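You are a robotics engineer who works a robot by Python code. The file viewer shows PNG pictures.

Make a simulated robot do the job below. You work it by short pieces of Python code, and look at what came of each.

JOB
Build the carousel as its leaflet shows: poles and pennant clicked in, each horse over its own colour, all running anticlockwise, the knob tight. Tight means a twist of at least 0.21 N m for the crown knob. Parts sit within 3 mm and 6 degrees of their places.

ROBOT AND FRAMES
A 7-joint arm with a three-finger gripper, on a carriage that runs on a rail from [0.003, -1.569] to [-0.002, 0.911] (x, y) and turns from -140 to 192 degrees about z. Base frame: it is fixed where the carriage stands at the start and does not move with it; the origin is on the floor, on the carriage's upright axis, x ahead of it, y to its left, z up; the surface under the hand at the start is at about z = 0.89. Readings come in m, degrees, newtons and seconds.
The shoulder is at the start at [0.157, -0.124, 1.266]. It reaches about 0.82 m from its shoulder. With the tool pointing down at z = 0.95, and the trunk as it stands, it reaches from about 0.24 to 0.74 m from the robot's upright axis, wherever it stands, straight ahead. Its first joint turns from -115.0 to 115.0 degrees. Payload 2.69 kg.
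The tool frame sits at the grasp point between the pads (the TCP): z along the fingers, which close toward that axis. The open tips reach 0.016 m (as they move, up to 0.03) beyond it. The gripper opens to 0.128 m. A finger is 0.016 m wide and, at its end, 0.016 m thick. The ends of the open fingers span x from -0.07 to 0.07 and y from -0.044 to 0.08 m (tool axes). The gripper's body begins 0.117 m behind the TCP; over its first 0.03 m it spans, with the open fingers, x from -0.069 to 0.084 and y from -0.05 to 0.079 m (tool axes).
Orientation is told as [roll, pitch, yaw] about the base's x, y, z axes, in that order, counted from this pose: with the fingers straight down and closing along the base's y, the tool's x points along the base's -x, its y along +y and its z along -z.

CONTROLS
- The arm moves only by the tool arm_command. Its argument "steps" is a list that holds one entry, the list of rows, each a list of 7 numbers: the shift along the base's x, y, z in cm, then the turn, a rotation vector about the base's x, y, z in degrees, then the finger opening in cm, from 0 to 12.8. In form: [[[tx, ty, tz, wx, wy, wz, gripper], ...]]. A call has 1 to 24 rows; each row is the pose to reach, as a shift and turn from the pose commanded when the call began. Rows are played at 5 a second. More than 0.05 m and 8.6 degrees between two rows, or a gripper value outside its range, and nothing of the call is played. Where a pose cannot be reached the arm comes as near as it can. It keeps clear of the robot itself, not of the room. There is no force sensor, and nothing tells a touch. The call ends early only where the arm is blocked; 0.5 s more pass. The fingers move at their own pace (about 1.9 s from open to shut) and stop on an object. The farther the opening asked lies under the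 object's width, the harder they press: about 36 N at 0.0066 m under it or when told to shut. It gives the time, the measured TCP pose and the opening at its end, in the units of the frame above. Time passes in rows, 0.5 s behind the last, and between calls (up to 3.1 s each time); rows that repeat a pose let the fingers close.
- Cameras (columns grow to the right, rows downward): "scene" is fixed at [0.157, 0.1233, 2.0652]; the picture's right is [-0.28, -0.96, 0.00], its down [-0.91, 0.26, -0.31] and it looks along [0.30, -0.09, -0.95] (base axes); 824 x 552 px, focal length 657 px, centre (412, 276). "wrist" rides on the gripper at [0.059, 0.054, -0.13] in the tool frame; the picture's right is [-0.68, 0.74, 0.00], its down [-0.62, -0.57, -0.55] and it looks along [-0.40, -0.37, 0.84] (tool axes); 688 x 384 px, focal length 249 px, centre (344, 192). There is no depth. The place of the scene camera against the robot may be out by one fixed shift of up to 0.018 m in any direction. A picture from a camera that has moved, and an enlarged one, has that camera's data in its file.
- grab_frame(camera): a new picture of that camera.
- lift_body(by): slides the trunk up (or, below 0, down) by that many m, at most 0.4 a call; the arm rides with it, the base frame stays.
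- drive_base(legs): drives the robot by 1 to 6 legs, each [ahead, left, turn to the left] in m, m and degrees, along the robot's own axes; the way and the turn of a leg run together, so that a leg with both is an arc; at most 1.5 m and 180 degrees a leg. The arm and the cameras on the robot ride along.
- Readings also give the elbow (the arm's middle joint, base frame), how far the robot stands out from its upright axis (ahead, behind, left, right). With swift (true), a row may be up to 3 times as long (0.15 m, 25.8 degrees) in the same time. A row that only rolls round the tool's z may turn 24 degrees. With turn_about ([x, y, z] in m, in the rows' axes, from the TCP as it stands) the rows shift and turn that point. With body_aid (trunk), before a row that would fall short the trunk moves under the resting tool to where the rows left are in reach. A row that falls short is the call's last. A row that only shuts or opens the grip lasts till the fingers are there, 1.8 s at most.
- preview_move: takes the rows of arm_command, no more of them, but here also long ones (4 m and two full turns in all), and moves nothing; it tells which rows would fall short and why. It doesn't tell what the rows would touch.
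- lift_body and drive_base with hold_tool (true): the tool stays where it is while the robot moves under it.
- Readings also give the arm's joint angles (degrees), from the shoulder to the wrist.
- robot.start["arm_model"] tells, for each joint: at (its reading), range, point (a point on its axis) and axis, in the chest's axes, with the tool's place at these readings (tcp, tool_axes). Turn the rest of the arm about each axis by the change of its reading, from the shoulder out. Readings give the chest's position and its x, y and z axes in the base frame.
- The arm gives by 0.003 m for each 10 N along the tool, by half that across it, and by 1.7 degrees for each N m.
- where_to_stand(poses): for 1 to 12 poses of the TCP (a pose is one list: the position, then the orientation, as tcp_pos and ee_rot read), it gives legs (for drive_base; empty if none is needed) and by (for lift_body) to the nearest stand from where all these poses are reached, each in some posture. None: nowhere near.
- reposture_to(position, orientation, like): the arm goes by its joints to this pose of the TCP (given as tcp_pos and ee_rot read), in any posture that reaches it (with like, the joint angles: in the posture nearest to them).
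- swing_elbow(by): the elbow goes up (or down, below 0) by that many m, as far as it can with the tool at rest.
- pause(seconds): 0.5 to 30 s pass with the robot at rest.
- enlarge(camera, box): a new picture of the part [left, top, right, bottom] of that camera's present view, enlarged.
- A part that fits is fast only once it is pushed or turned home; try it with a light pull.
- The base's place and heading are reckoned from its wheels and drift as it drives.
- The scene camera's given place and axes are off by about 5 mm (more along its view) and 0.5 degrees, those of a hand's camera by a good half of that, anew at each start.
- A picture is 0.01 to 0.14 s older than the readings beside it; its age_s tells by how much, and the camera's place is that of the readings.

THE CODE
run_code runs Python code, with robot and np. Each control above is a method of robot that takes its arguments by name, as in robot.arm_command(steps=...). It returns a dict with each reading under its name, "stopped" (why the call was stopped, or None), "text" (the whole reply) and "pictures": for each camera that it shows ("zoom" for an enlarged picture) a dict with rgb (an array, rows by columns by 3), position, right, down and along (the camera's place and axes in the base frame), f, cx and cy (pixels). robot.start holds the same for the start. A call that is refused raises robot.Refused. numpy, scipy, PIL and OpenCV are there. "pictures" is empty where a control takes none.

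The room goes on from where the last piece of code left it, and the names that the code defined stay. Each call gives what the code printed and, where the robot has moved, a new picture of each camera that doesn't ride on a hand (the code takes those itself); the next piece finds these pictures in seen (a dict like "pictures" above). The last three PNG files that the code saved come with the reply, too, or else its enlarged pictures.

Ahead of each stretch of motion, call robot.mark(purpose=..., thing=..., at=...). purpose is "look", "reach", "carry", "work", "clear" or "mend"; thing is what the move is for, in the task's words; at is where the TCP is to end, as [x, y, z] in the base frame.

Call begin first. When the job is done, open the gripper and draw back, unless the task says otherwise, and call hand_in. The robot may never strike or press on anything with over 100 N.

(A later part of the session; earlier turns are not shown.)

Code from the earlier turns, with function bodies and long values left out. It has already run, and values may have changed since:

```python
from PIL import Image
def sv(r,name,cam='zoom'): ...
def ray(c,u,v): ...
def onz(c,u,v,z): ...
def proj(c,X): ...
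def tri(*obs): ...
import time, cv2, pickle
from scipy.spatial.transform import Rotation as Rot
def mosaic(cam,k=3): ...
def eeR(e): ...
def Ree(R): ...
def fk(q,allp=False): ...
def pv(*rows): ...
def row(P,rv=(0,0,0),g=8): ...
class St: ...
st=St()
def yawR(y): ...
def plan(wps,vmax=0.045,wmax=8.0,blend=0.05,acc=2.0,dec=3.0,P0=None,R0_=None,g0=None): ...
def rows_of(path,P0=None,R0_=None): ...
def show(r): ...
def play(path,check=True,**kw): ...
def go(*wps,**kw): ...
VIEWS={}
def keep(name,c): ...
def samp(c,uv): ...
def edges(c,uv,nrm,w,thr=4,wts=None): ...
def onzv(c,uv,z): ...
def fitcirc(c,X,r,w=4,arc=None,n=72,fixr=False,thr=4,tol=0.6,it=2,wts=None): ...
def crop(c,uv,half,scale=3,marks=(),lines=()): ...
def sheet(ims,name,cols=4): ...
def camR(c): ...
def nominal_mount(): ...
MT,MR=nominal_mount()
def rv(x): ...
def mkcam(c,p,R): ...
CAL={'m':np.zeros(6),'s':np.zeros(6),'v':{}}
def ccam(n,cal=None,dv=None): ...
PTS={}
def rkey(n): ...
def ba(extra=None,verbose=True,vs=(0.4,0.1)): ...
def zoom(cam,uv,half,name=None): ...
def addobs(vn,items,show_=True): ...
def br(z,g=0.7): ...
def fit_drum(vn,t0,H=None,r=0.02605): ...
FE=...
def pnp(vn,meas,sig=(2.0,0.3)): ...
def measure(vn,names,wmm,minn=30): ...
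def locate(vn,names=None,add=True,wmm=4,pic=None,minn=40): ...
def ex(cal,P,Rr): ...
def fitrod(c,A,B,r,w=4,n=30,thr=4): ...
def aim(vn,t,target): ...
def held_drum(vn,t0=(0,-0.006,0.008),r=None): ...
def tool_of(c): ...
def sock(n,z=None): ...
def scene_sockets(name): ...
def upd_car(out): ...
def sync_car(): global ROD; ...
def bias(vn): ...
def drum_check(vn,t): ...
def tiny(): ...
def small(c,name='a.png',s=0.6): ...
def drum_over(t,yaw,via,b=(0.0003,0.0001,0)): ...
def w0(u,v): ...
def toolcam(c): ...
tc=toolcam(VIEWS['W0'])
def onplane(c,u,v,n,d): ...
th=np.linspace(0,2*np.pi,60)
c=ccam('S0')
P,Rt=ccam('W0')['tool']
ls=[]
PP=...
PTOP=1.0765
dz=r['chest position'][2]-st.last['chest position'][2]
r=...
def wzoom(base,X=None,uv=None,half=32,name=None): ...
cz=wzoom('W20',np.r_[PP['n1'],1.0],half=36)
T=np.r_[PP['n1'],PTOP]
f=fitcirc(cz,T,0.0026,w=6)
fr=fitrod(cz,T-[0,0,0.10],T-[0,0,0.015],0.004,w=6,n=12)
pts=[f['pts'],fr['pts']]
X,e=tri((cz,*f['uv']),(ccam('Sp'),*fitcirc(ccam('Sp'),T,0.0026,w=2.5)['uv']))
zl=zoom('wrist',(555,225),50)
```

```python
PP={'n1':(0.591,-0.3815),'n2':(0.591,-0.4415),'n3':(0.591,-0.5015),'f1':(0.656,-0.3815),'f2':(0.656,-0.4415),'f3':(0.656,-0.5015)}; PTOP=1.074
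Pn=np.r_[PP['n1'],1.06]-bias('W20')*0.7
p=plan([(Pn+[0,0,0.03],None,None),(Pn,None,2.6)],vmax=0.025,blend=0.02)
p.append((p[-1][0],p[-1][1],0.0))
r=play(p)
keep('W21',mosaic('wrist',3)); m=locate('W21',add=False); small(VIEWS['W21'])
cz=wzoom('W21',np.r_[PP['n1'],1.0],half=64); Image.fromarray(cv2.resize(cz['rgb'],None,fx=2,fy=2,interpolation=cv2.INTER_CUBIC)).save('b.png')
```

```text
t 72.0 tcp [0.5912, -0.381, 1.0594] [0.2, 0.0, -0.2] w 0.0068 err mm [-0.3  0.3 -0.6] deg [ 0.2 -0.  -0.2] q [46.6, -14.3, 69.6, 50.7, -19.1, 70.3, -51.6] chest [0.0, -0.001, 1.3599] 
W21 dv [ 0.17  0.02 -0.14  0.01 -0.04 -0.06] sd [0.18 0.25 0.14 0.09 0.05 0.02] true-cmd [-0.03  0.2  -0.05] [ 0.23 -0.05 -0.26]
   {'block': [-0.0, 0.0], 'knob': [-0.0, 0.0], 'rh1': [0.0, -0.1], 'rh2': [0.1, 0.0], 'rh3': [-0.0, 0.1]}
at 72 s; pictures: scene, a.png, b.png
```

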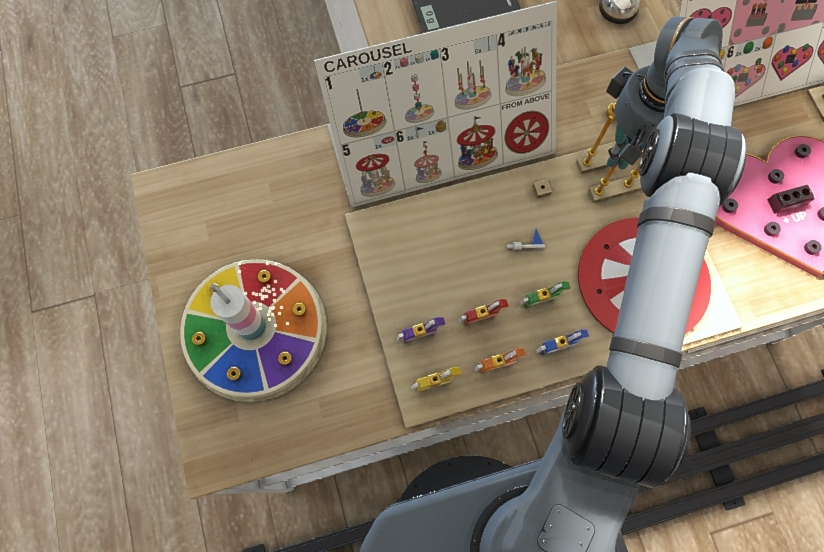

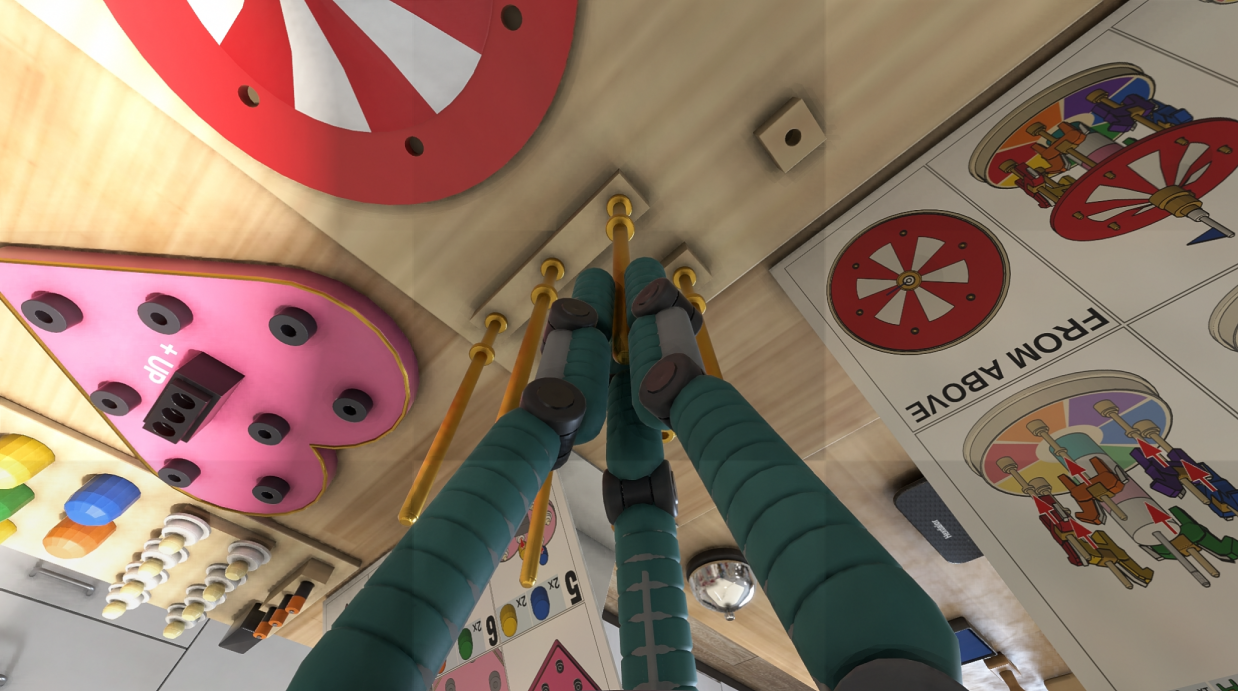

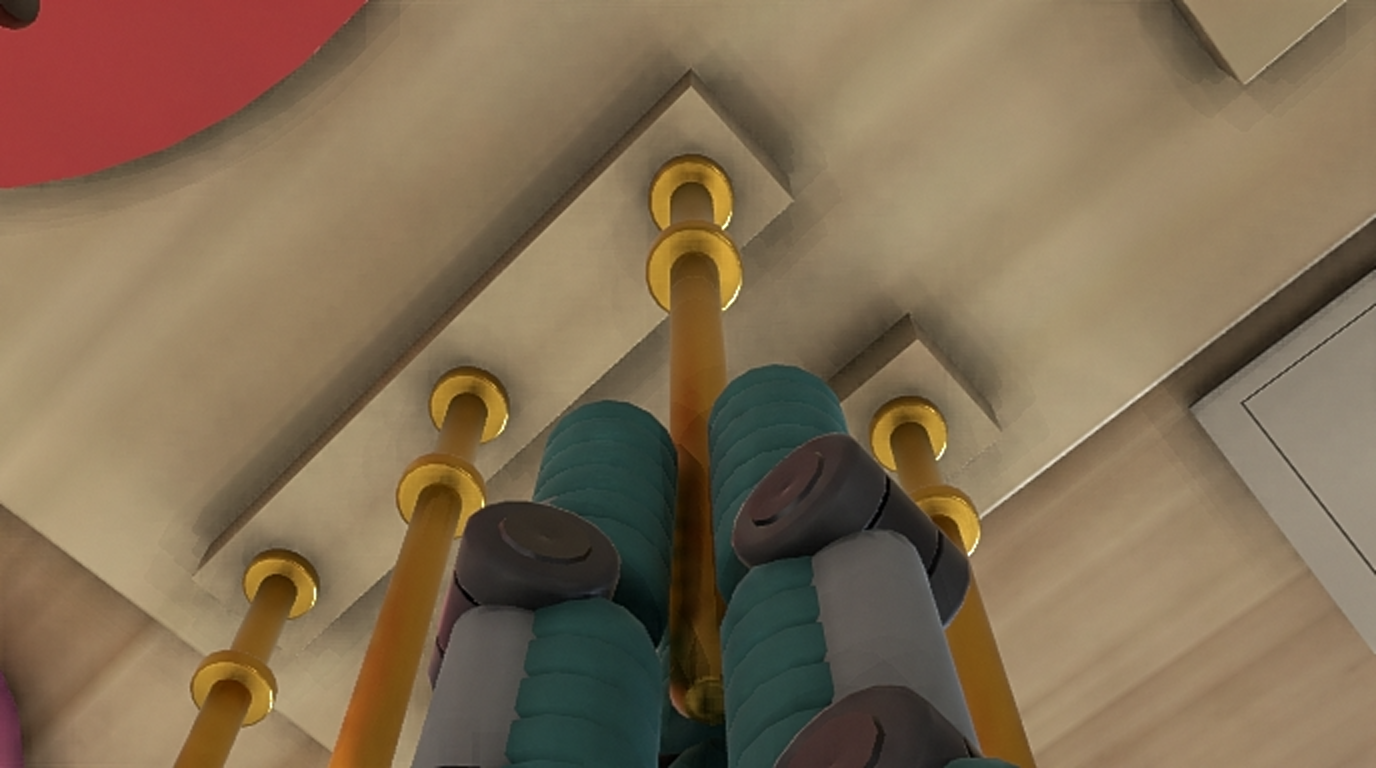

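```python
def az_of(c,X): return np.degrees(np.arctan2(*(c['position']-X)[[1,0]]))
P,Rt=cz['tool']; pts=[]
cz=wzoom('W21',np.r_[PP['n1'],0.94],half=32)
for z in(0.953,0.913):
    X=np.r_[PP['n1'],z]; az=az_of(cz,X)
    for nm,dz,arc in(('near',-0.004,(az-80,az+80)),('far',0,(az+95,az+265))):
        g=fitcirc(cz,X+[0,0,dz],0.0079,w=3,arc=arc,fixr=True); print(z,nm,np.round((g['X']-X)*1000,2),g['n'],round(g['rms'],2)); pts.append(g['pts'])
Image.fromarray(crop(cz,proj(cz,np.r_[PP['n1'],0.935]),110,4,pts)).save('b.png')
Y=sock('yellow')
robot.mark(purpose='carry',thing='pole',at=[Y[0],Y[1],1.088])
r=go((st.P+[0,0,0.08],None,None),([0.598,0.1,1.15],None,None),([Y[0],Y[1],1.145],None,None),([Y[0],Y[1],1.112],None,None),blend=[0.04,0.1,0.02],dec=4,acc=3)
keep('W22',mosaic('wrist',3)); m=locate('W22',add=False); small(VIEWS['W22'])
cz=wzoom('W22',Y+[0,0,0.035],half=32); Image.fromarray(cv2.resize(cz['rgb'],None,fx=2,fy=2,interpolation=cv2.INTER_CUBIC)).save('c.png')
```

```text
0.953 near [ 0.49 -0.35 -4.  ] 22 0.31
0.953 far [0.39 0.57 0.  ] 22 0.32
0.913 near [ 0.41  0.21 -4.  ] 45 0.22
0.913 far [0.29 0.2  0.  ] 28 0.44
t 77.0 tcp [0.5927, 0.3597, 1.1134] [0.1, 0.0, -0.2] w 0.0063 err mm [0.1 1.6 1.4] deg [ 0.1 -0.  -0.2] q [-8.3, -33.4, 65.2, 46.8, -22.8, 80.3, 18.9] chest [-0.0004, 0.0004, 1.3589] 
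W22 dv [ 0.08 -0.1   0.06  0.05 -0.    0.02] sd [0.14 0.07 0.23 0.02 0.04 0.01] true-cmd [-0.01  0.54  0.96] [ 0.17  0.03 -0.14]
   {'block': [0.1, 0.0], 'knob': [-0.0, 0.1], 'hgreen': [0.0, -0.0], 'hred': [-0.0, 0.2], 'rh1': [0.0, -0.1], 'rh2': [0.0, -0.0], 'sred': [-0.1, -0.2], 'spurple': [-0.1, -0.2], 'sgreen': [0.2, 0.3], 'syellow': [-0.0, 0.0]}
at 77 s; pictures: scene, b.png, a.png, c.png
```

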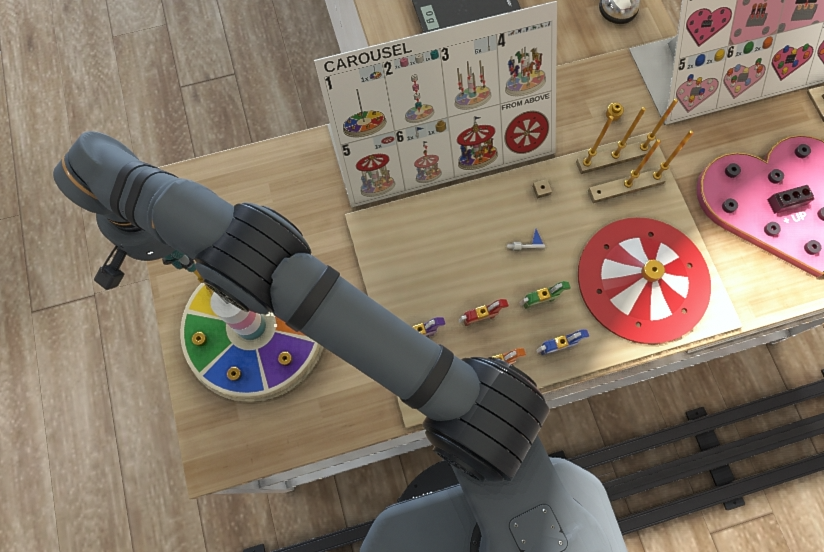

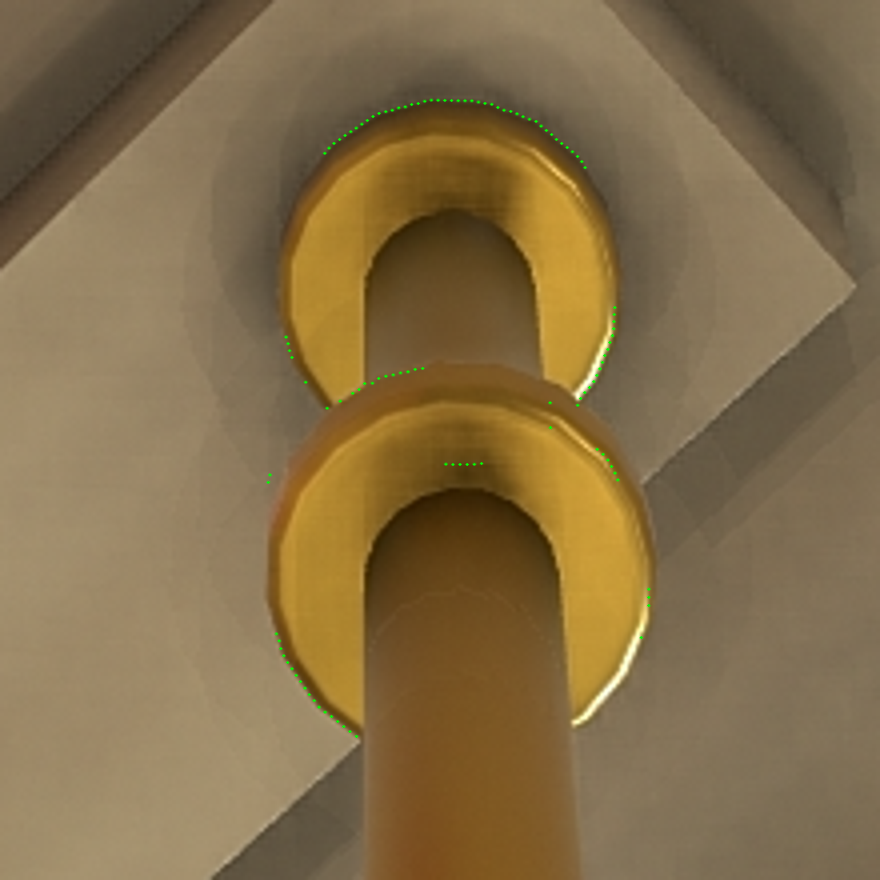

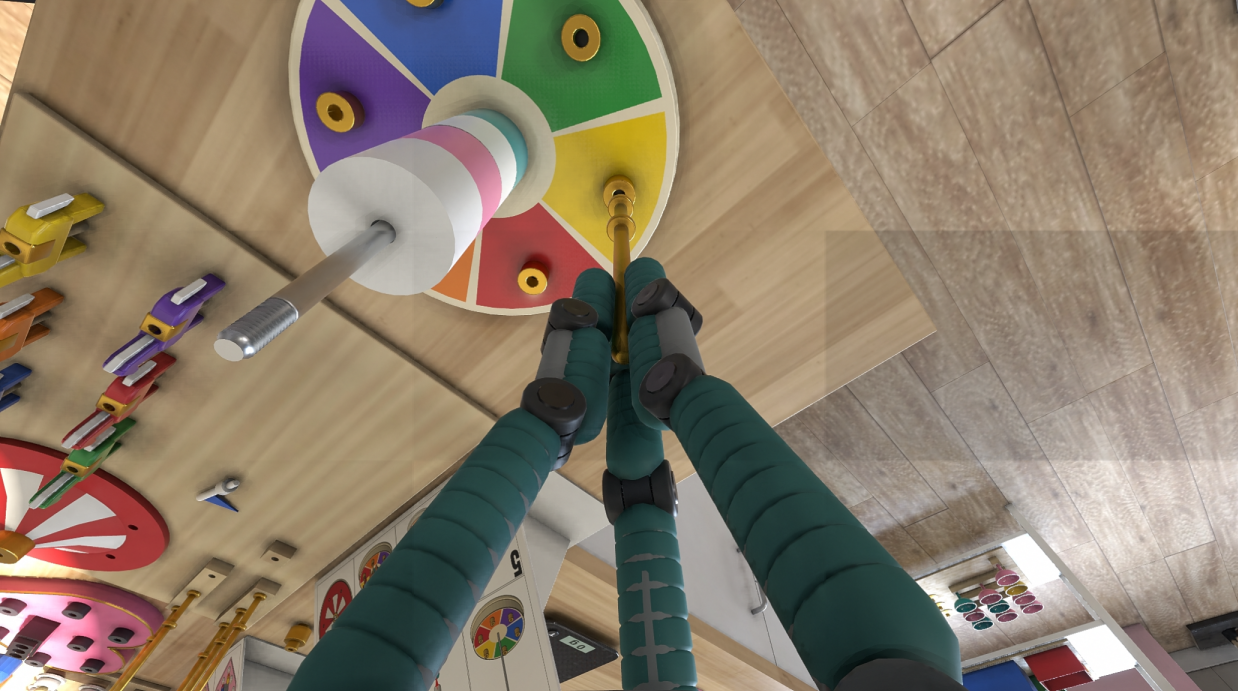

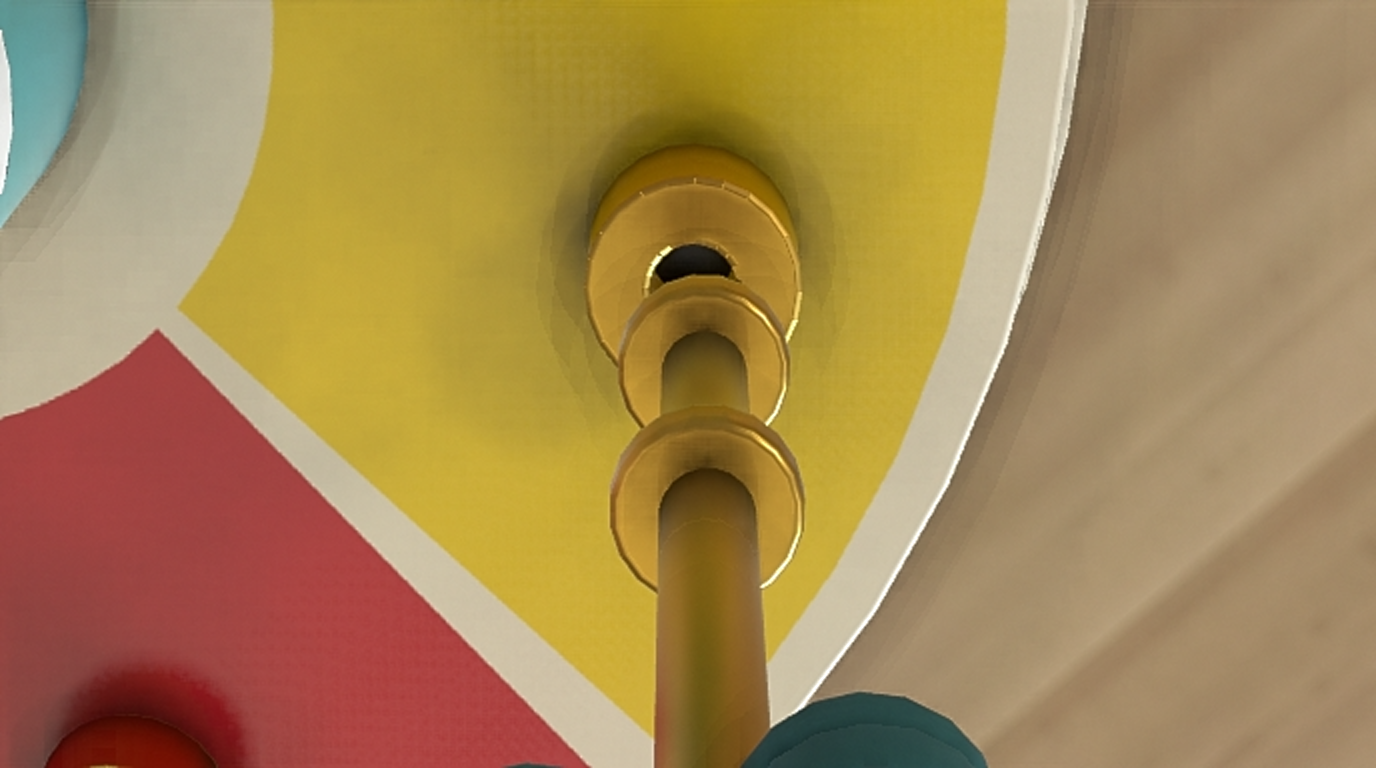

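```python
from scipy.optimize import minimize
def gradimg(c,s=1.0):
    im=cv2.GaussianBlur(c['rgb'].astype(np.float32),(0,0),s); return cv2.Sobel(im,-1,1,0,ksize=3)/8,cv2.Sobel(im,-1,0,1,ksize=3)/8
def edgescore(G,curves):
    s=0;N=0
    for uv in curves:
        tg=np.gradient(uv,axis=0); nr=np.stack([tg[:,1],-tg[:,0]],1); nr/=np.linalg.norm(nr,axis=1)[:,None]+1e-9
        mx=(uv[:,0]-0.5).astype(np.float32)[None]; my=(uv[:,1]-0.5).astype(np.float32)[None]
        gx=cv2.remap(G[0],mx,my,cv2.INTER_LINEAR)[0]; gy=cv2.remap(G[1],mx,my,cv2.INTER_LINEAR)[0]
        g=np.linalg.norm(gx*nr[:,:1]+gy*nr[:,1:],axis=1); s+=np.sqrt(g+0.5).sum(); N+=len(g)
    return s/N
def arc3(X,r,a0,a1,n=30,R=None):
    th=np.radians(np.linspace(a0,a1,n)); E=np.stack([r*np.cos(th),r*np.sin(th),0*th],1); return X+(E if R is None else E@R.T)
def pole_curves(c,L,G_,az,zu=0.040):
    """L: centre of lower collar's top face; G_: a point of the axis in the fingers"""
    ax=(G_-L)/np.linalg.norm(G_-L); U=L+ax*zu; C=[]
    for X,far in((L,115),(U,140)):
        C+=[arc3(X,0.0074,az-far,az+far,50),arc3(X-ax*0.0036,0.0079,az-80,az+80,35),arc3(X,0.0039,az-80,az+80,25)]
    side=np.cross(U-c['position'],ax); side/=np.linalg.norm(side)
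    for sg in(1,-1):
        C+=[U+np.outer(np.linspace(0.003,0.04,20),ax)+sg*0.0039*side, L+np.outer(np.linspace(0.002,0.008,6),ax)+sg*0.0039*side]
    return [proj(c,x) for x in C]
def held_pole(c,zl,rng_=3.0,pic=None):
    P,Rt=c['tool']; G_=P+Rt@np.array([0,0,0.008]); az=az_of(c,G_)
    L=lambda x:P+Rt@np.array([x[0]/1000,x[1]/1000,zl]); G=gradimg(c,1.5); g=np.arange(-rng_,rng_+.01,0.3)
    sc=np.array([[edgescore(G,pole_curves(c,L((a,b)),G_,az)) for b in g] for a in g]); i,j=np.unravel_index(sc.argmax(),sc.shape)
    G=gradimg(c,0.8); o=minimize(lambda x:-edgescore(G,pole_curves(c,L(x),G_+Rt@np.array([x[2],x[3],0])/1000,az))+0.05*(x[2]**2+x[3]**2),[g[i],g[j],0,0],method='Nelder-Mead',options=dict(initial_simplex=np.r_[g[i],g[j],0,0]+np.r_[np.zeros((1,4)),np.diag([.2,.2,.5,.5])],xatol=0.01,fatol=1e-4))
    x=o.x; Gp=G_+Rt@np.array([x[2],x[3],0])/1000; Lp=L(x); ax=(Gp-Lp)/np.linalg.norm(Gp-Lp)
    print('pole collar in tool',np.round(x,2),'score',round(-o.fun,2),'median',round(np.median(sc),2),'lean deg',np.round(np.degrees(ax[:2]),2))
    if pic: Image.fromarray(crop(c,proj(c,Lp+ax*0.012),130,3,lines=pole_curves(c,Lp,Gp,az))).save(pic)
    return Lp,ax
c21=ccam('W21z'); L,ax=held_pole(c21,0.1465,pic='a.png'); print(L)
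c22=ccam('W22z'); L,ax=held_pole(c22,0.1465,pic='b.png'); tip=L-ax*0.016; print((tip-Y)*1000)
f=fitcirc(c22,Y,0.011,w=4,arc=(az_of(c22,Y)-110,az_of(c22,Y)+110)); print('socket',(f['X']-Y)*1000,f['r'],f['n'])
```

```text
pole collar in tool [ 0.25 -0.58 -0.75  0.65] score 4.46 median 2.18 lean deg [0.36 0.27]
[ 0.5913 -0.3811  0.9135]
pole collar in tool [-0.47 -0.09 -0.82  0.29] score 4.65 median 2.06 lean deg [ 0.17 -0.01]
[ 0.3371  0.8877 13.5206]
socket [0.0896 0.0426 0.    ] 0.010725825818412341 51
at 77 s; pictures: a.png, b.png
```

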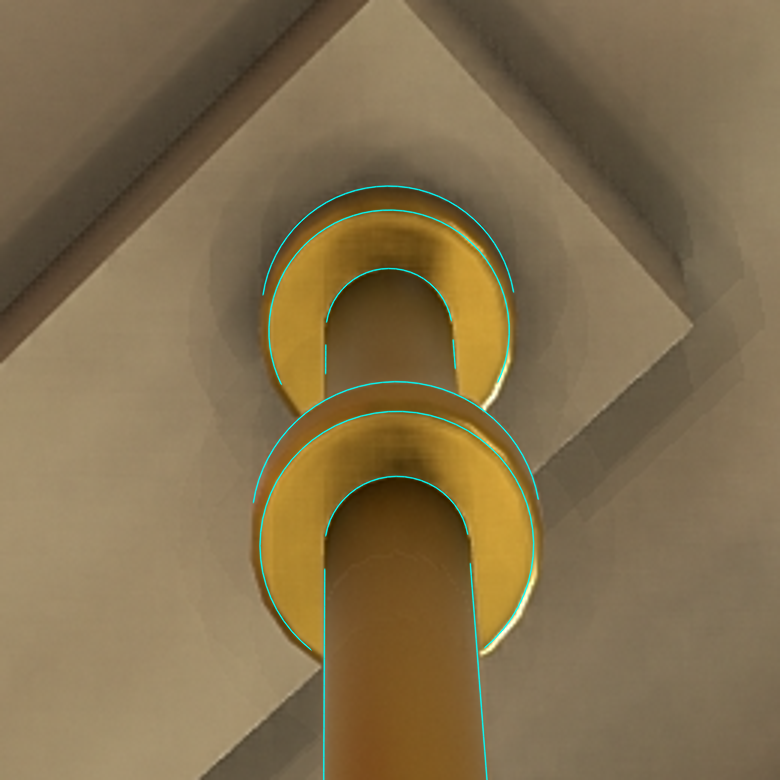

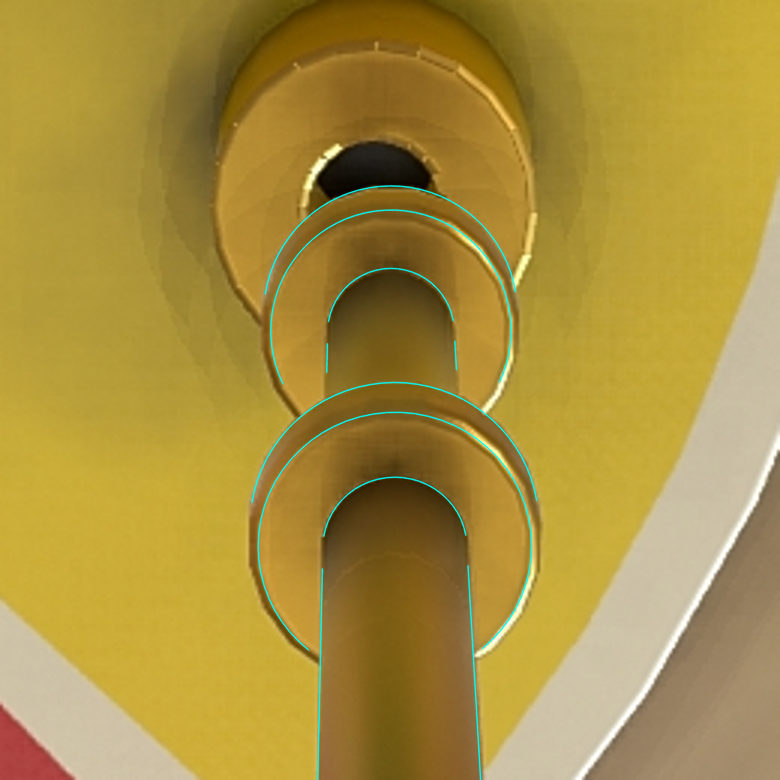

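```python
def pole_state(vn,col,zl,pic=None):
    keep(vn,mosaic('wrist',3))['free']=False; VIEWS[vn]['sig']=[4,4,6,.5,.5,.5]; locate(vn,add=False)
    Y=sock(col); cz=wzoom(vn,Y+[0,0,0.02],half=32); L,ax=held_pole(cz,zl,pic=pic); print('collar underside - socket',np.round((L-ax*0.004-Y)*1000,2)); return L,ax
robot.mark(purpose='work',thing='pole',at=[Y[0],Y[1],1.085])
P0=st.P+[-0.0002,-0.0007,0]
r=go((P0-[0,0,0.003],None,None),(P0-[0,0,0.0255],None,None),vmax=0.007,blend=0.003,acc=1,dec=1)
L,ax=pole_state('W23','yellow',0.1465,'a.png')
```

```text
t 78.3 tcp [0.5934, 0.3582, 1.0882] [0.2, 0.0, -0.2] w 0.0063 err mm [1.  0.8 1.7] deg [ 0.2 -0.  -0.2] q [-7.4, -34.4, 67.9, 47.2, -21.3, 76.5, 20.4] chest [-0.0006, 0.0003, 1.3589] 
W23 dv [-0.19 -0.98 -0.35 -0.01  0.14  0.07] sd [0.16 0.07 0.23 0.02 0.05 0.01] true-cmd [ 0.34 -0.31  1.21] [ 0.21  0.16 -0.2 ]
   {'block': [0.1, 0.2], 'hgreen': [-0.2, -0.1], 'hred': [0.1, -0.1], 'rh1': [0.0, -0.0], 'rh2': [0.0, -0.1], 'sred': [-0.3, -0.2], 'spurple': [-0.1, 0.2], 'sgreen': [-0.1, 0.1], 'syellow': [0.6, -5.7]}
pole collar in tool [-0.45  0.08 -0.59  0.57] score 4.28 median 2.1 lean deg [ 0.22 -0.01]
collar underside - socket [ 0.17 -0.39  0.28]
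at 78 s; pictures: scene, a.png
```

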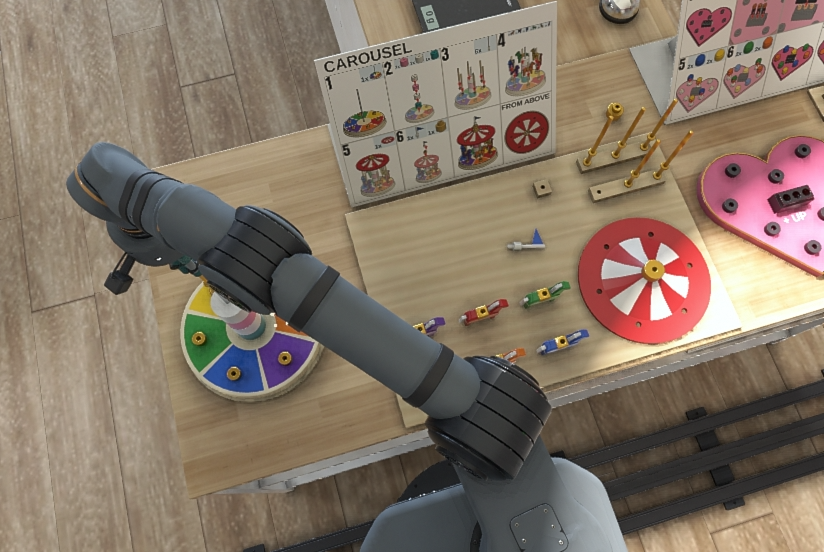

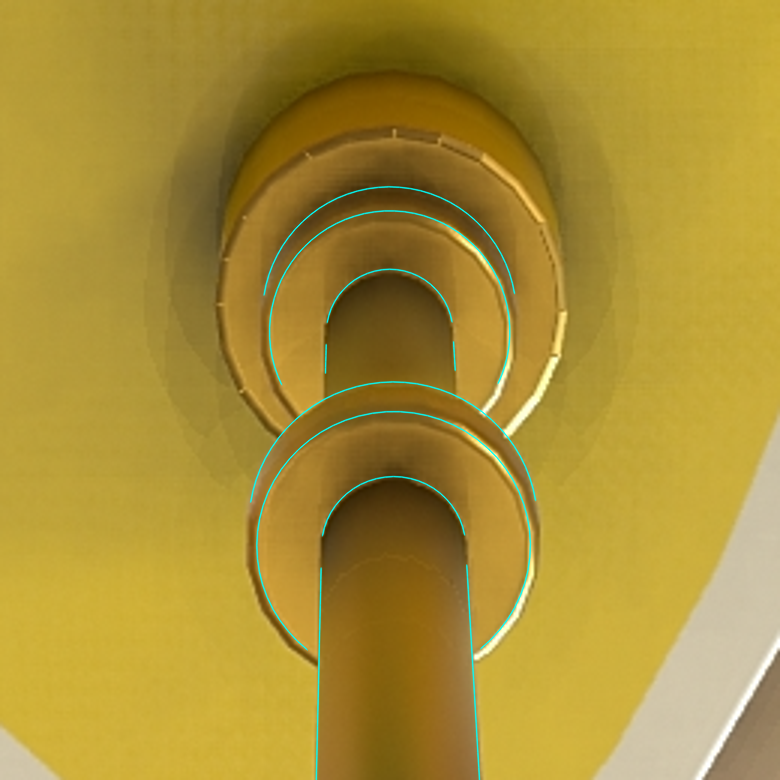

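```python
FE.pop('syellow'); Pseat=st.P.copy()
r=go((Pseat+[0,0.0002,-0.006],None,None),vmax=0.003,acc=1,dec=1)
L,ax=pole_state('W24','yellow',0.1465,'a.png')
```

```text
t 79.2 tcp [0.5911, 0.359, 1.0875] [0.3, -0.1, -0.2] w 0.0063 err mm [-1.3  1.4  7. ] deg [ 0.3 -0.1 -0.2] q [-7.4, -34.4, 68.2, 47.1, -21.2, 76.1, 20.6] chest [-0.002, 0.0005, 1.3594] 
W24 dv [ 0.5  -0.92 -1.01  0.02  0.02  0.09] sd [0.16 0.08 0.24 0.02 0.05 0.01] true-cmd [-0.46 -0.54  6.22] [ 0.28 -0.06 -0.19]
   {'block': [-0.1, 0.1], 'hgreen': [0.3, 0.0], 'hred': [0.1, 0.1], 'rh1': [-0.1, -0.0], 'rh2': [-0.0, -0.0], 'sred': [-0.1, -0.2], 'spurple': [-0.3, -0.2], 'sgreen': [0.2, 0.2]}
pole collar in tool [-0.37  0.29 -0.75  0.4 ] score 4.27 median 2.06 lean deg [ 0.09 -0.24]
collar underside - socket [-0.13 -0.01 -0.72]
at 79 s; pictures: scene, a.png
```

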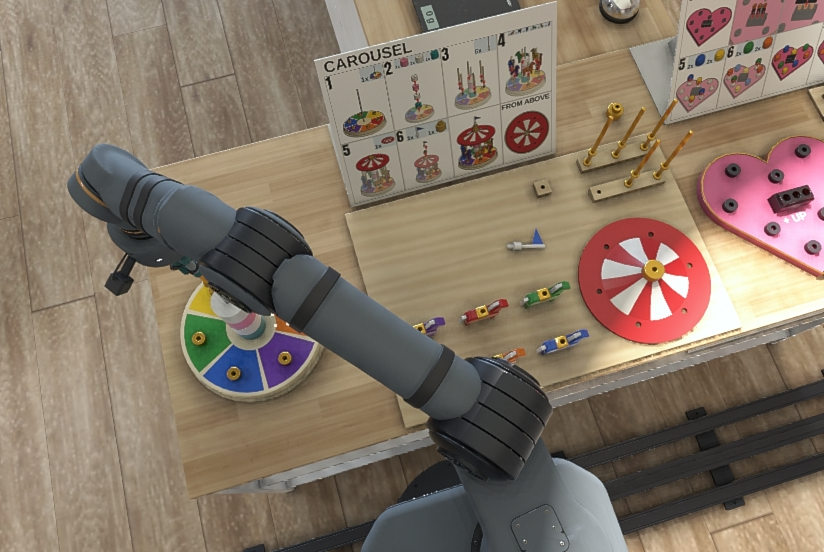

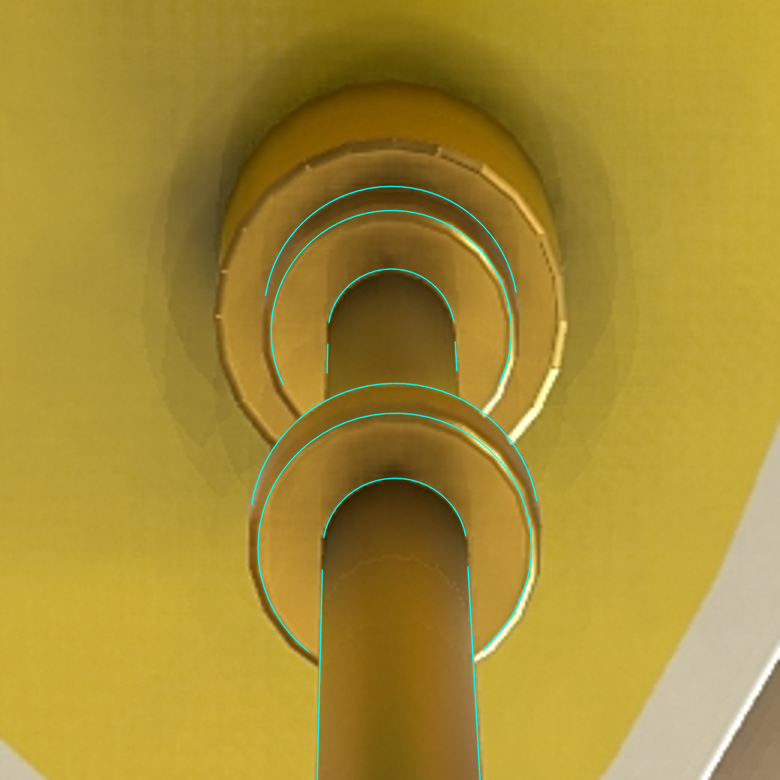

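```python
r=go((st.P+[0,0,0.0078],None,None),vmax=0.004,acc=1,dec=1)
L,ax=pole_state('W25','yellow',0.1465,'a.png')
for vn in('W22','W23','W24','W25'): print(vn,ccam(vn)['tool'][0]*1000,VIEWS[vn]['cmd'][0]*1000)
```

```text
t 80.0 tcp [0.5913, 0.3591, 1.0875] [0.1, 0.0, -0.2] w 0.0063 err mm [-1.1  1.5 -0.8] deg [ 0.1 -0.  -0.2] q [-7.4, -34.5, 67.8, 47.5, -21.3, 76.2, 20.6] chest [0.0006, 0.0001, 1.3603] 
W25 dv [ 0.62 -1.36 -0.51  0.09  0.05  0.01] sd [0.16 0.07 0.23 0.02 0.05 0.01] true-cmd [-0.14 -0.3  -1.68] [ 0.16  0.1  -0.19]
   {'block': [0.1, 0.1], 'hgreen': [-0.1, 0.0], 'hred': [0.0, 0.0], 'rh1': [0.0, -0.0], 'rh2': [0.0, -0.1], 'sred': [-0.2, -0.1], 'spurple': [-0.0, -0.0], 'sgreen': [0.1, 0.1]}
pole collar in tool [-0.52  0.38 -0.57  0.54] score 4.27 median 2.06 lean deg [ 0.12 -0.09]
collar underside - socket [-0.08 -0.01 -0.81]
W22 [ 592.5603  358.6229 1112.9557] [ 592.5736  358.0791 1112.    ]
W23 [ 592.7184  357.0666 1087.7106] [ 592.3736  357.3791 1086.5   ]
W24 [ 591.9161  357.0413 1086.7156] [ 592.3736  357.5791 1080.5   ]
W25 [ 592.2286  357.2756 1086.6196] [ 592.3736  357.5791 1088.3   ]
at 80 s; pictures: scene, a.png
```

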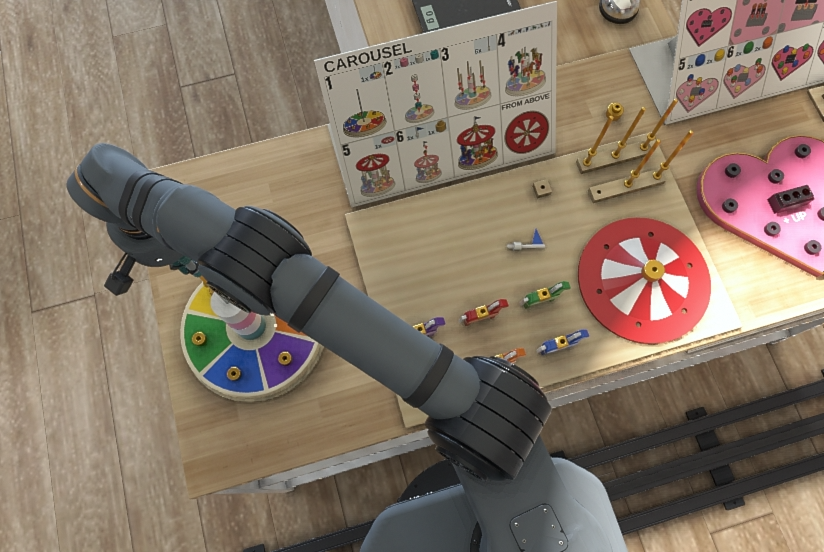

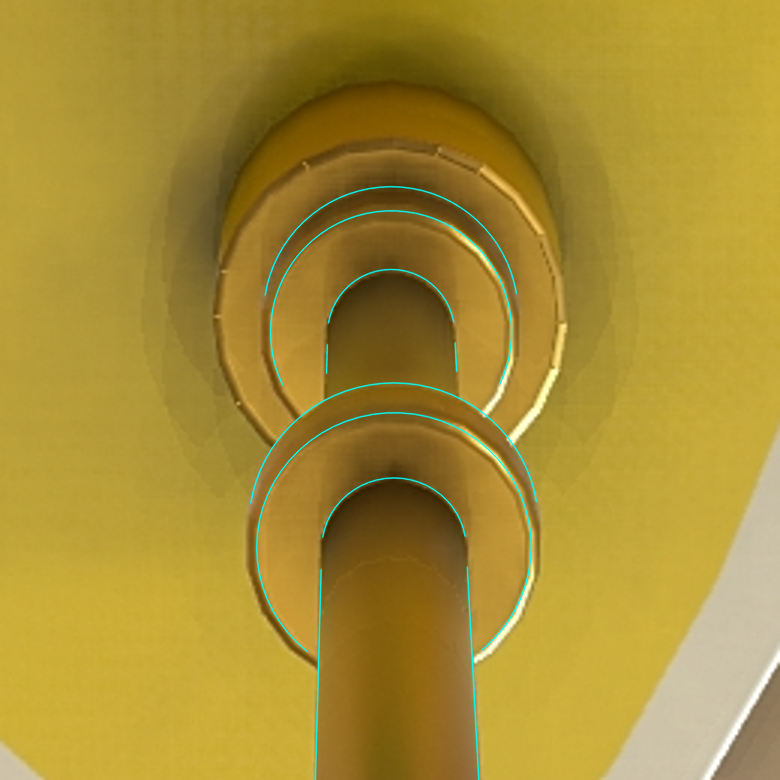

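```python
def pvp(*pts,yaw=0):
    rows=[list((np.array(P)-st.P)*100)+list(Rot.from_matrix((yawR(yaw) if np.isscalar(yaw) else yaw)@st.R.T).as_rotvec(degrees=True))+[3.0] for P in pts]
    print(np.round(pts[-1],3),robot.preview_move(steps=[[list(map(float,r)) for r in rows]])['text'])
for b,names in[(-0.085,['n2','f1','green','red']),(-0.2,['n3','f2','f3','blue','orange','purple']),(-0.11,['green','n3','f2']),(-0.22,['blue'])]:
    for n in names:
        xy=np.array(PP[n]) if n in PP else sock(n)[:2]; xy=xy-[0,b]
        print(b,n,round(np.hypot(xy[0]-0.06,xy[1]),3),end=' '); pvp([0.55,xy[1]*0.5,1.16],[*xy,1.16],[*xy,1.06])
tiny()
```

```text
-0.085 n2 0.64 [ 0.591 -0.356  1.06 ] every row is in reach
-0.085 f1 0.666 [ 0.656 -0.296  1.06 ] every row is in reach
-0.085 green 0.666 [0.514 0.487 1.06 ] every row is in reach
-0.085 red 0.64 [0.594 0.353 1.06 ] every row is in reach
-0.2 n3 0.611 [ 0.591 -0.301  1.06 ] every row is in reach
-0.2 f2 0.643 [ 0.656 -0.242  1.06 ] every row is in reach
-0.2 f3 0.668 [ 0.656 -0.301  1.06 ] every row is in reach
-0.2 blue 0.671 [0.437 0.556 1.06 ] every row is in reach
-0.2 orange 0.622 [0.517 0.422 1.06 ] every row is in reach
-0.2 purple 0.6 [0.438 0.466 1.06 ] every row is in reach
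-0.11 green 0.684 [0.514 0.512 1.06 ] would fall short: row 2 (row 2: the arm is stretched; short by 0.012 m and 0.0 degrees; no clear posture reaches the last pose from here; it does with the tool turned by [15.0, 0.0, 0.0] degrees about the base axes; with body_aid the robot looks for a place from which the rows are in reach)
-0.11 n3 0.66 [ 0.591 -0.391  1.06 ] every row is in reach
-0.11 f2 0.682 [ 0.656 -0.332  1.06 ] would fall short: row 2 (row 2: the arm is stretched; short by 0.007 m and 0.0 degrees; another posture of the arm reaches the last pose; with body_aid the robot looks for a place from which the rows are in reach)
-0.22 blue 0.688 [0.437 0.576 1.06 ] would fall short: row 2, 3 (row 2: the arm is stretched; short by 0.021 m and 0.0 degrees; no clear posture reaches the last pose from here; it does with the tool turned by [15.0, 0.0, 0.0] degrees about the base axes; with body_aid the robot looks for a place from which the rows are in reach)
at 80 s; pictures: scene
```

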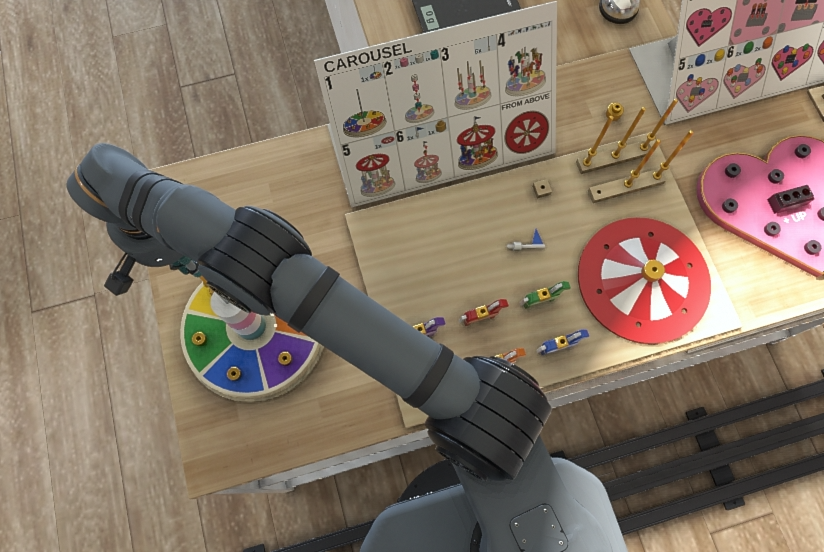

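```python
a20=[(130,272),(232,276),(340,287),(388,360),(313,382),(180,352),(231,424),(312,440)]
ims=[]
for i,a in enumerate(a20):
    X=onz(ccam('W20'),a[0]/0.6,a[1]/0.6,0.927)
    f0=fitcirc(ccam('W20'),X,0.0043,w=6,thr=1.5); ob=[(ccam('W20'),*f0['uv'])]
    f1=fitcirc(ccam('W21'),f0['X'],0.0043,w=8,thr=1.5); ob.append((ccam('W21'),*f1['uv'])); X,e=tri(*ob); fs=[f0,f1]
    for vn in('W0','S1'):
        f=fitcirc(ccam(vn),X,0.0043,w=3,thr=1.5)
        if f and f['n']>50: ob.append((ccam(vn),*f['uv'])); fs.append(f)
    X,e=tri(*ob); print(i,X,[round(f['r']*1e3,2) for f in fs],[f['n'] for f in fs],np.array(e).tolist())
    if len(ob)>2 and np.abs(e).max()<0.6: PTS['ht%d'%i]=X; FE['ht%d'%i]=np.median([f['r'] for f in fs])
    ims.append(crop(ccam('W20'),f0['uv'],45,1.6,[f0['pts'][::3]]))
sheet(ims,'a.png',8); print(FE)
```

```text
0 [ 0.3725 -0.722   0.9183] [np.float64(4.9), np.float64(4.88), np.float64(5.0)] [72, 72, 66] [[0.0, -0.1], [0.0, 0.0], [0.0, -0.0]]
1 [ 0.4274 -0.6659  0.9183] [np.float64(4.91), np.float64(4.87), np.float64(4.97)] [72, 72, 65] [[0.1, -0.0], [-0.0, 0.0], [0.0, 0.0]]
2 [ 0.4985 -0.5702  0.9563] [np.float64(4.28), np.float64(4.87)] [25, 72] [[0.6, 0.5], [-0.7, -0.6]]
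3 [ 0.5608 -0.6378  0.9184] [np.float64(4.24), np.float64(4.28)] [27, 27] [[0.2, 0.1], [-0.2, -0.1]]
4 [ 0.5263 -0.6806  0.9466] [np.float64(4.39), np.float64(12.5)] [27, 28] [[-0.2, -0.2], [0.3, 0.2]]
5 [ 0.4309 -0.7594  0.9293] [np.float64(8.79), np.float64(4.83)] [26, 72] [[1.7, 1.3], [-2.2, -1.4]]
6 [ 0.4966 -0.7909  0.9414] [np.float64(4.48), np.float64(4.79)] [29, 72] [[0.7, 0.4], [-0.8, -0.4]]
7 [ 0.5586 -0.7535  0.9435] [np.float64(4.54), np.float64(4.72)] [27, 72] [[-1.0, -0.5], [1.1, 0.6]]
{'block': 0.0045, 'hub': 0.0048, 'knob': 0.0041, 'hgreen': 0.0046, 'hred': 0.0046, 'rh0': 0.0054, 'rh1': 0.0054, 'rh2': 0.0054, 'rh3': 0.0054, 'rh4': 0.0054, 'rh5': 0.0054, 'sred': 0.0043, 'sorange': 0.0043, 'spurple': 0.0043, 'sblue': 0.0043, 'sgreen': 0.0043, 'ht0': np.float64(0.004896704575439727), 'ht1': np.float64(0.004911569003963298)}
at 80 s; pictures: a.png
```

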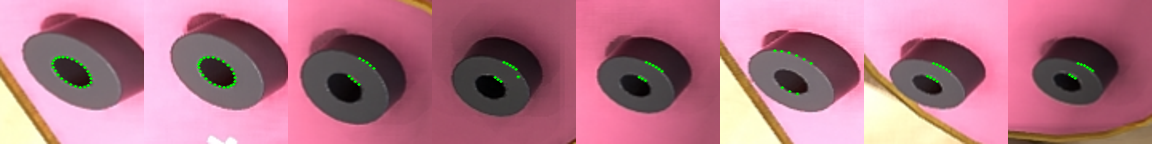

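```python
for i,a in enumerate(a20):
    if i<2: continue
    X=onz(ccam('W20'),a[0]/0.6+1,a[1]/0.6+2,0.9183)
    f0=fitcirc(ccam('W20'),X,0.0049,w=5,thr=1.5); ob=[(ccam('W20'),*f0['uv'])]; fs=[f0]
    for vn in('W21','W0','S1'):
        f=fitcirc(ccam(vn),f0['X'],0.0049,w=3,thr=1.5)
        if f and f['n']>55: ob.append((ccam(vn),*f['uv'])); fs.append(f)
    if len(ob)<2: continue
    X,e=tri(*ob); print(i,X,[f['n'] for f in fs],np.abs(e).max())
    if len(ob)>2 and np.abs(e).max()<0.6: PTS['ht%d'%i]=X; FE['ht%d'%i]=0.0049
ODO={'R':np.eye(3),'t':np.zeros(3)}   # reckoned frame -> map frame
def rows_of(path,P0=None,R0_=None):
    P0=st.P if P0 is None else P0; R0_=st.R if R0_ is None else R0_; Q=ODO['R'].T
    return [[round(float(x),4) for x in list(Q@(P-P0)*100)+list(Q@Rot.from_matrix(R@R0_.T).as_rotvec(degrees=True))+[g]] for P,R,g in path]
def m_(p): return ODO['R']@np.array(p)+ODO['t']
def show(r):
    e=(m_(r['tcp_pos'])-st.P)*1000; a=Rot.from_matrix(ODO['R']@eeR(r['ee_rot'])@st.R.T).as_rotvec(degrees=True)
    print('t',r['time_s'],'tcp',np.round(m_(r['tcp_pos']),4),'w',r['grip_width'],'err mm',np.round(e,1),'deg',np.round(a,2),'q',r['joint angles'],'chest',r['chest position'],'STOP '+str(r['stopped']) if r['stopped'] else '')
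def keep(name,c):
    c['cmd']=(st.P.copy(),st.R.copy(),st.g); c['read']={k:v for k,v in st.last.items() if k not in('pictures','text','arm_model')}; c['odo']=(ODO['R'].copy(),ODO['t'].copy()); VIEWS[name]=c; CAL['v'].pop(name,None); return c
def tool_of(c):
    Q,t=c.get('odo',(np.eye(3),np.zeros(3))); Rt=camR(c)@MR.T; Pc=c['position']-Rt@MT; rd=c['read']; cm=c['cmd']; fr=c.get('free',True)
    w_=[0.3,0.3,0.4] if fr else [0.5,0.5,0]
    return w_[0]*(Q@Pc+t)+w_[1]*(Q@np.array(rd['tcp_pos'])+t)+w_[2]*cm[0], Rot.from_matrix(np.array([Q@Rt,Q@eeR(rd['ee_rot']),cm[1]])).mean(weights=[0.45,0.45,0.1 if fr else 0]).as_matrix()
def head(r): a=r['chest axes'][0]; return np.degrees(np.arctan2(a[1],a[0]))
def drive(dy,turn=0):
    r0=st.last; h=np.radians(head(r0)); r=robot.drive_base(legs=[[float(dy*np.sin(h)),float(dy*np.cos(h)),float(turn)]]); Q=rv([0,0,head(r)-head(r0)])
    st.P=m_(r['chest position'])+Q@(st.P-m_(r0['chest position'])); st.R=Q@st.R; st.last=r; show(r); print('base',r['robot x, y, heading'],'chest heading',round(head(r),3))
    if r['stopped']: print(r['text']); raise RuntimeError('stopped')
    return r
def anchor(vn,wmm=6):
    c=keep(vn,mosaic('wrist',3)); c['free']=False; c['sig']=[8,8,2,.15,.15,.6]
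    m=locate(vn,add=False,wmm=wmm); assert len(m)>=4
    d=CAL['v'][vn]; P0,_=c['_tool']; Q=rv([0,0,d[5]]); t=P0+np.r_[d[:2]/1000,0]-Q@P0
    ODO['R']=Q@ODO['R']; ODO['t']=Q@ODO['t']+t
    P,Rt=ccam(vn)['tool']; st.P=np.r_[P[:2],st.P[2]]; st.R=Q@st.R; c['cmd']=(st.P.copy(),st.R.copy(),st.g)
    print('anchored',st.P,'odo yaw',round(Rot.from_matrix(ODO['R']).as_rotvec(degrees=True)[2],3),'at base',np.round((m_(st.last['chest position'])-st.last['chest position'])*1000,1))
robot.mark(purpose='clear',thing='pole',at=[st.P[0],st.P[1],1.16])
play([(st.P-[0,0,0.002],st.R,st.g),(st.P-[0,0,0.002],st.R,3.0)])
robot.mark(purpose='reach',thing='pole',at=[*PP['n2'],1.06])
b=-0.063; X=np.array([PP['n2'][0],PP['n2'][1]-b])
r=go(([st.P[0],st.P[1],1.165],None,None),([0.605,0.05,1.16],None,None),([*X,1.15],None,None),([*X,1.125],None,None),blend=[0.025,0.15,0.03],dec=4)
drive(b); anchor('W26'); small(VIEWS['W26'])
upd_car(scene_sockets('S6'))
```

```text
2 [ 0.4933 -0.6099  0.9183] [68, 72, 62, 66] 0.2
5 [ 0.4276 -0.778   0.9183] [72, 72] 0.0
t 80.9 tcp [0.5914 0.3592 1.0877] w 0.0303 err mm [-1.   1.6  1.4] deg [ 0.1  0.1 -0.2] q [-7.7, -34.1, 68.0, 47.2, -21.4, 76.4, 20.4] chest [0.0002, -0.0002, 1.3605] 
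t 85.8 tcp [ 0.5899 -0.377   1.1269] w 0.0303 err mm [-1.1  1.5  1.9] deg [ 0.1  0.1 -0.2] q [46.3, -14.3, 61.8, 50.8, -22.6, 79.8, -54.6] chest [0.0001, -0.0002, 1.36] 
t 87.3 tcp [ 0.5899 -0.4375  1.1273] w 0.0303 err mm [-1.1  0.9  2.5] deg [ 0.    0.   -0.11] q [46.5, -14.6, 61.5, 51.5, -22.4, 79.2, -54.4] chest [-0.0, -0.0602, 1.3598] 
base [-0.0007, -0.0658, -0.1] chest heading 0.011
W26 dv [-0.17 -3.34 -0.66  0.08 -0.05 -0.03] sd [0.39 0.24 0.19 0.06 0.09 0.02] true-cmd [-1.05 -2.55  1.43] [ 0.05 -0.02 -0.12]
   {'block': [-0.0, 0.0], 'rh2': [0.1, -0.0], 'rh3': [-0.0, -0.1], 'ht0': [0.0, -0.0], 'ht1': [0.1, -0.0], 'ht2': [-0.2, 0.1]}
anchored [ 0.5899 -0.4409  1.1248] odo yaw -0.026 at base [ 0.  -3.1  0. ]
red [ 0.09 -0.04  0.  ] 72
green [0.01 0.02 0.  ] 72
blue [-0.05  0.03  0.  ] 72
purple [-0.05  0.01  0.  ] 72
orange [ 0.03 -0.03  0.  ] 72
carousel moved [ 0.01 -0.  ] -0.0 res 0.08
at 87 s; pictures: scene, a.png
```

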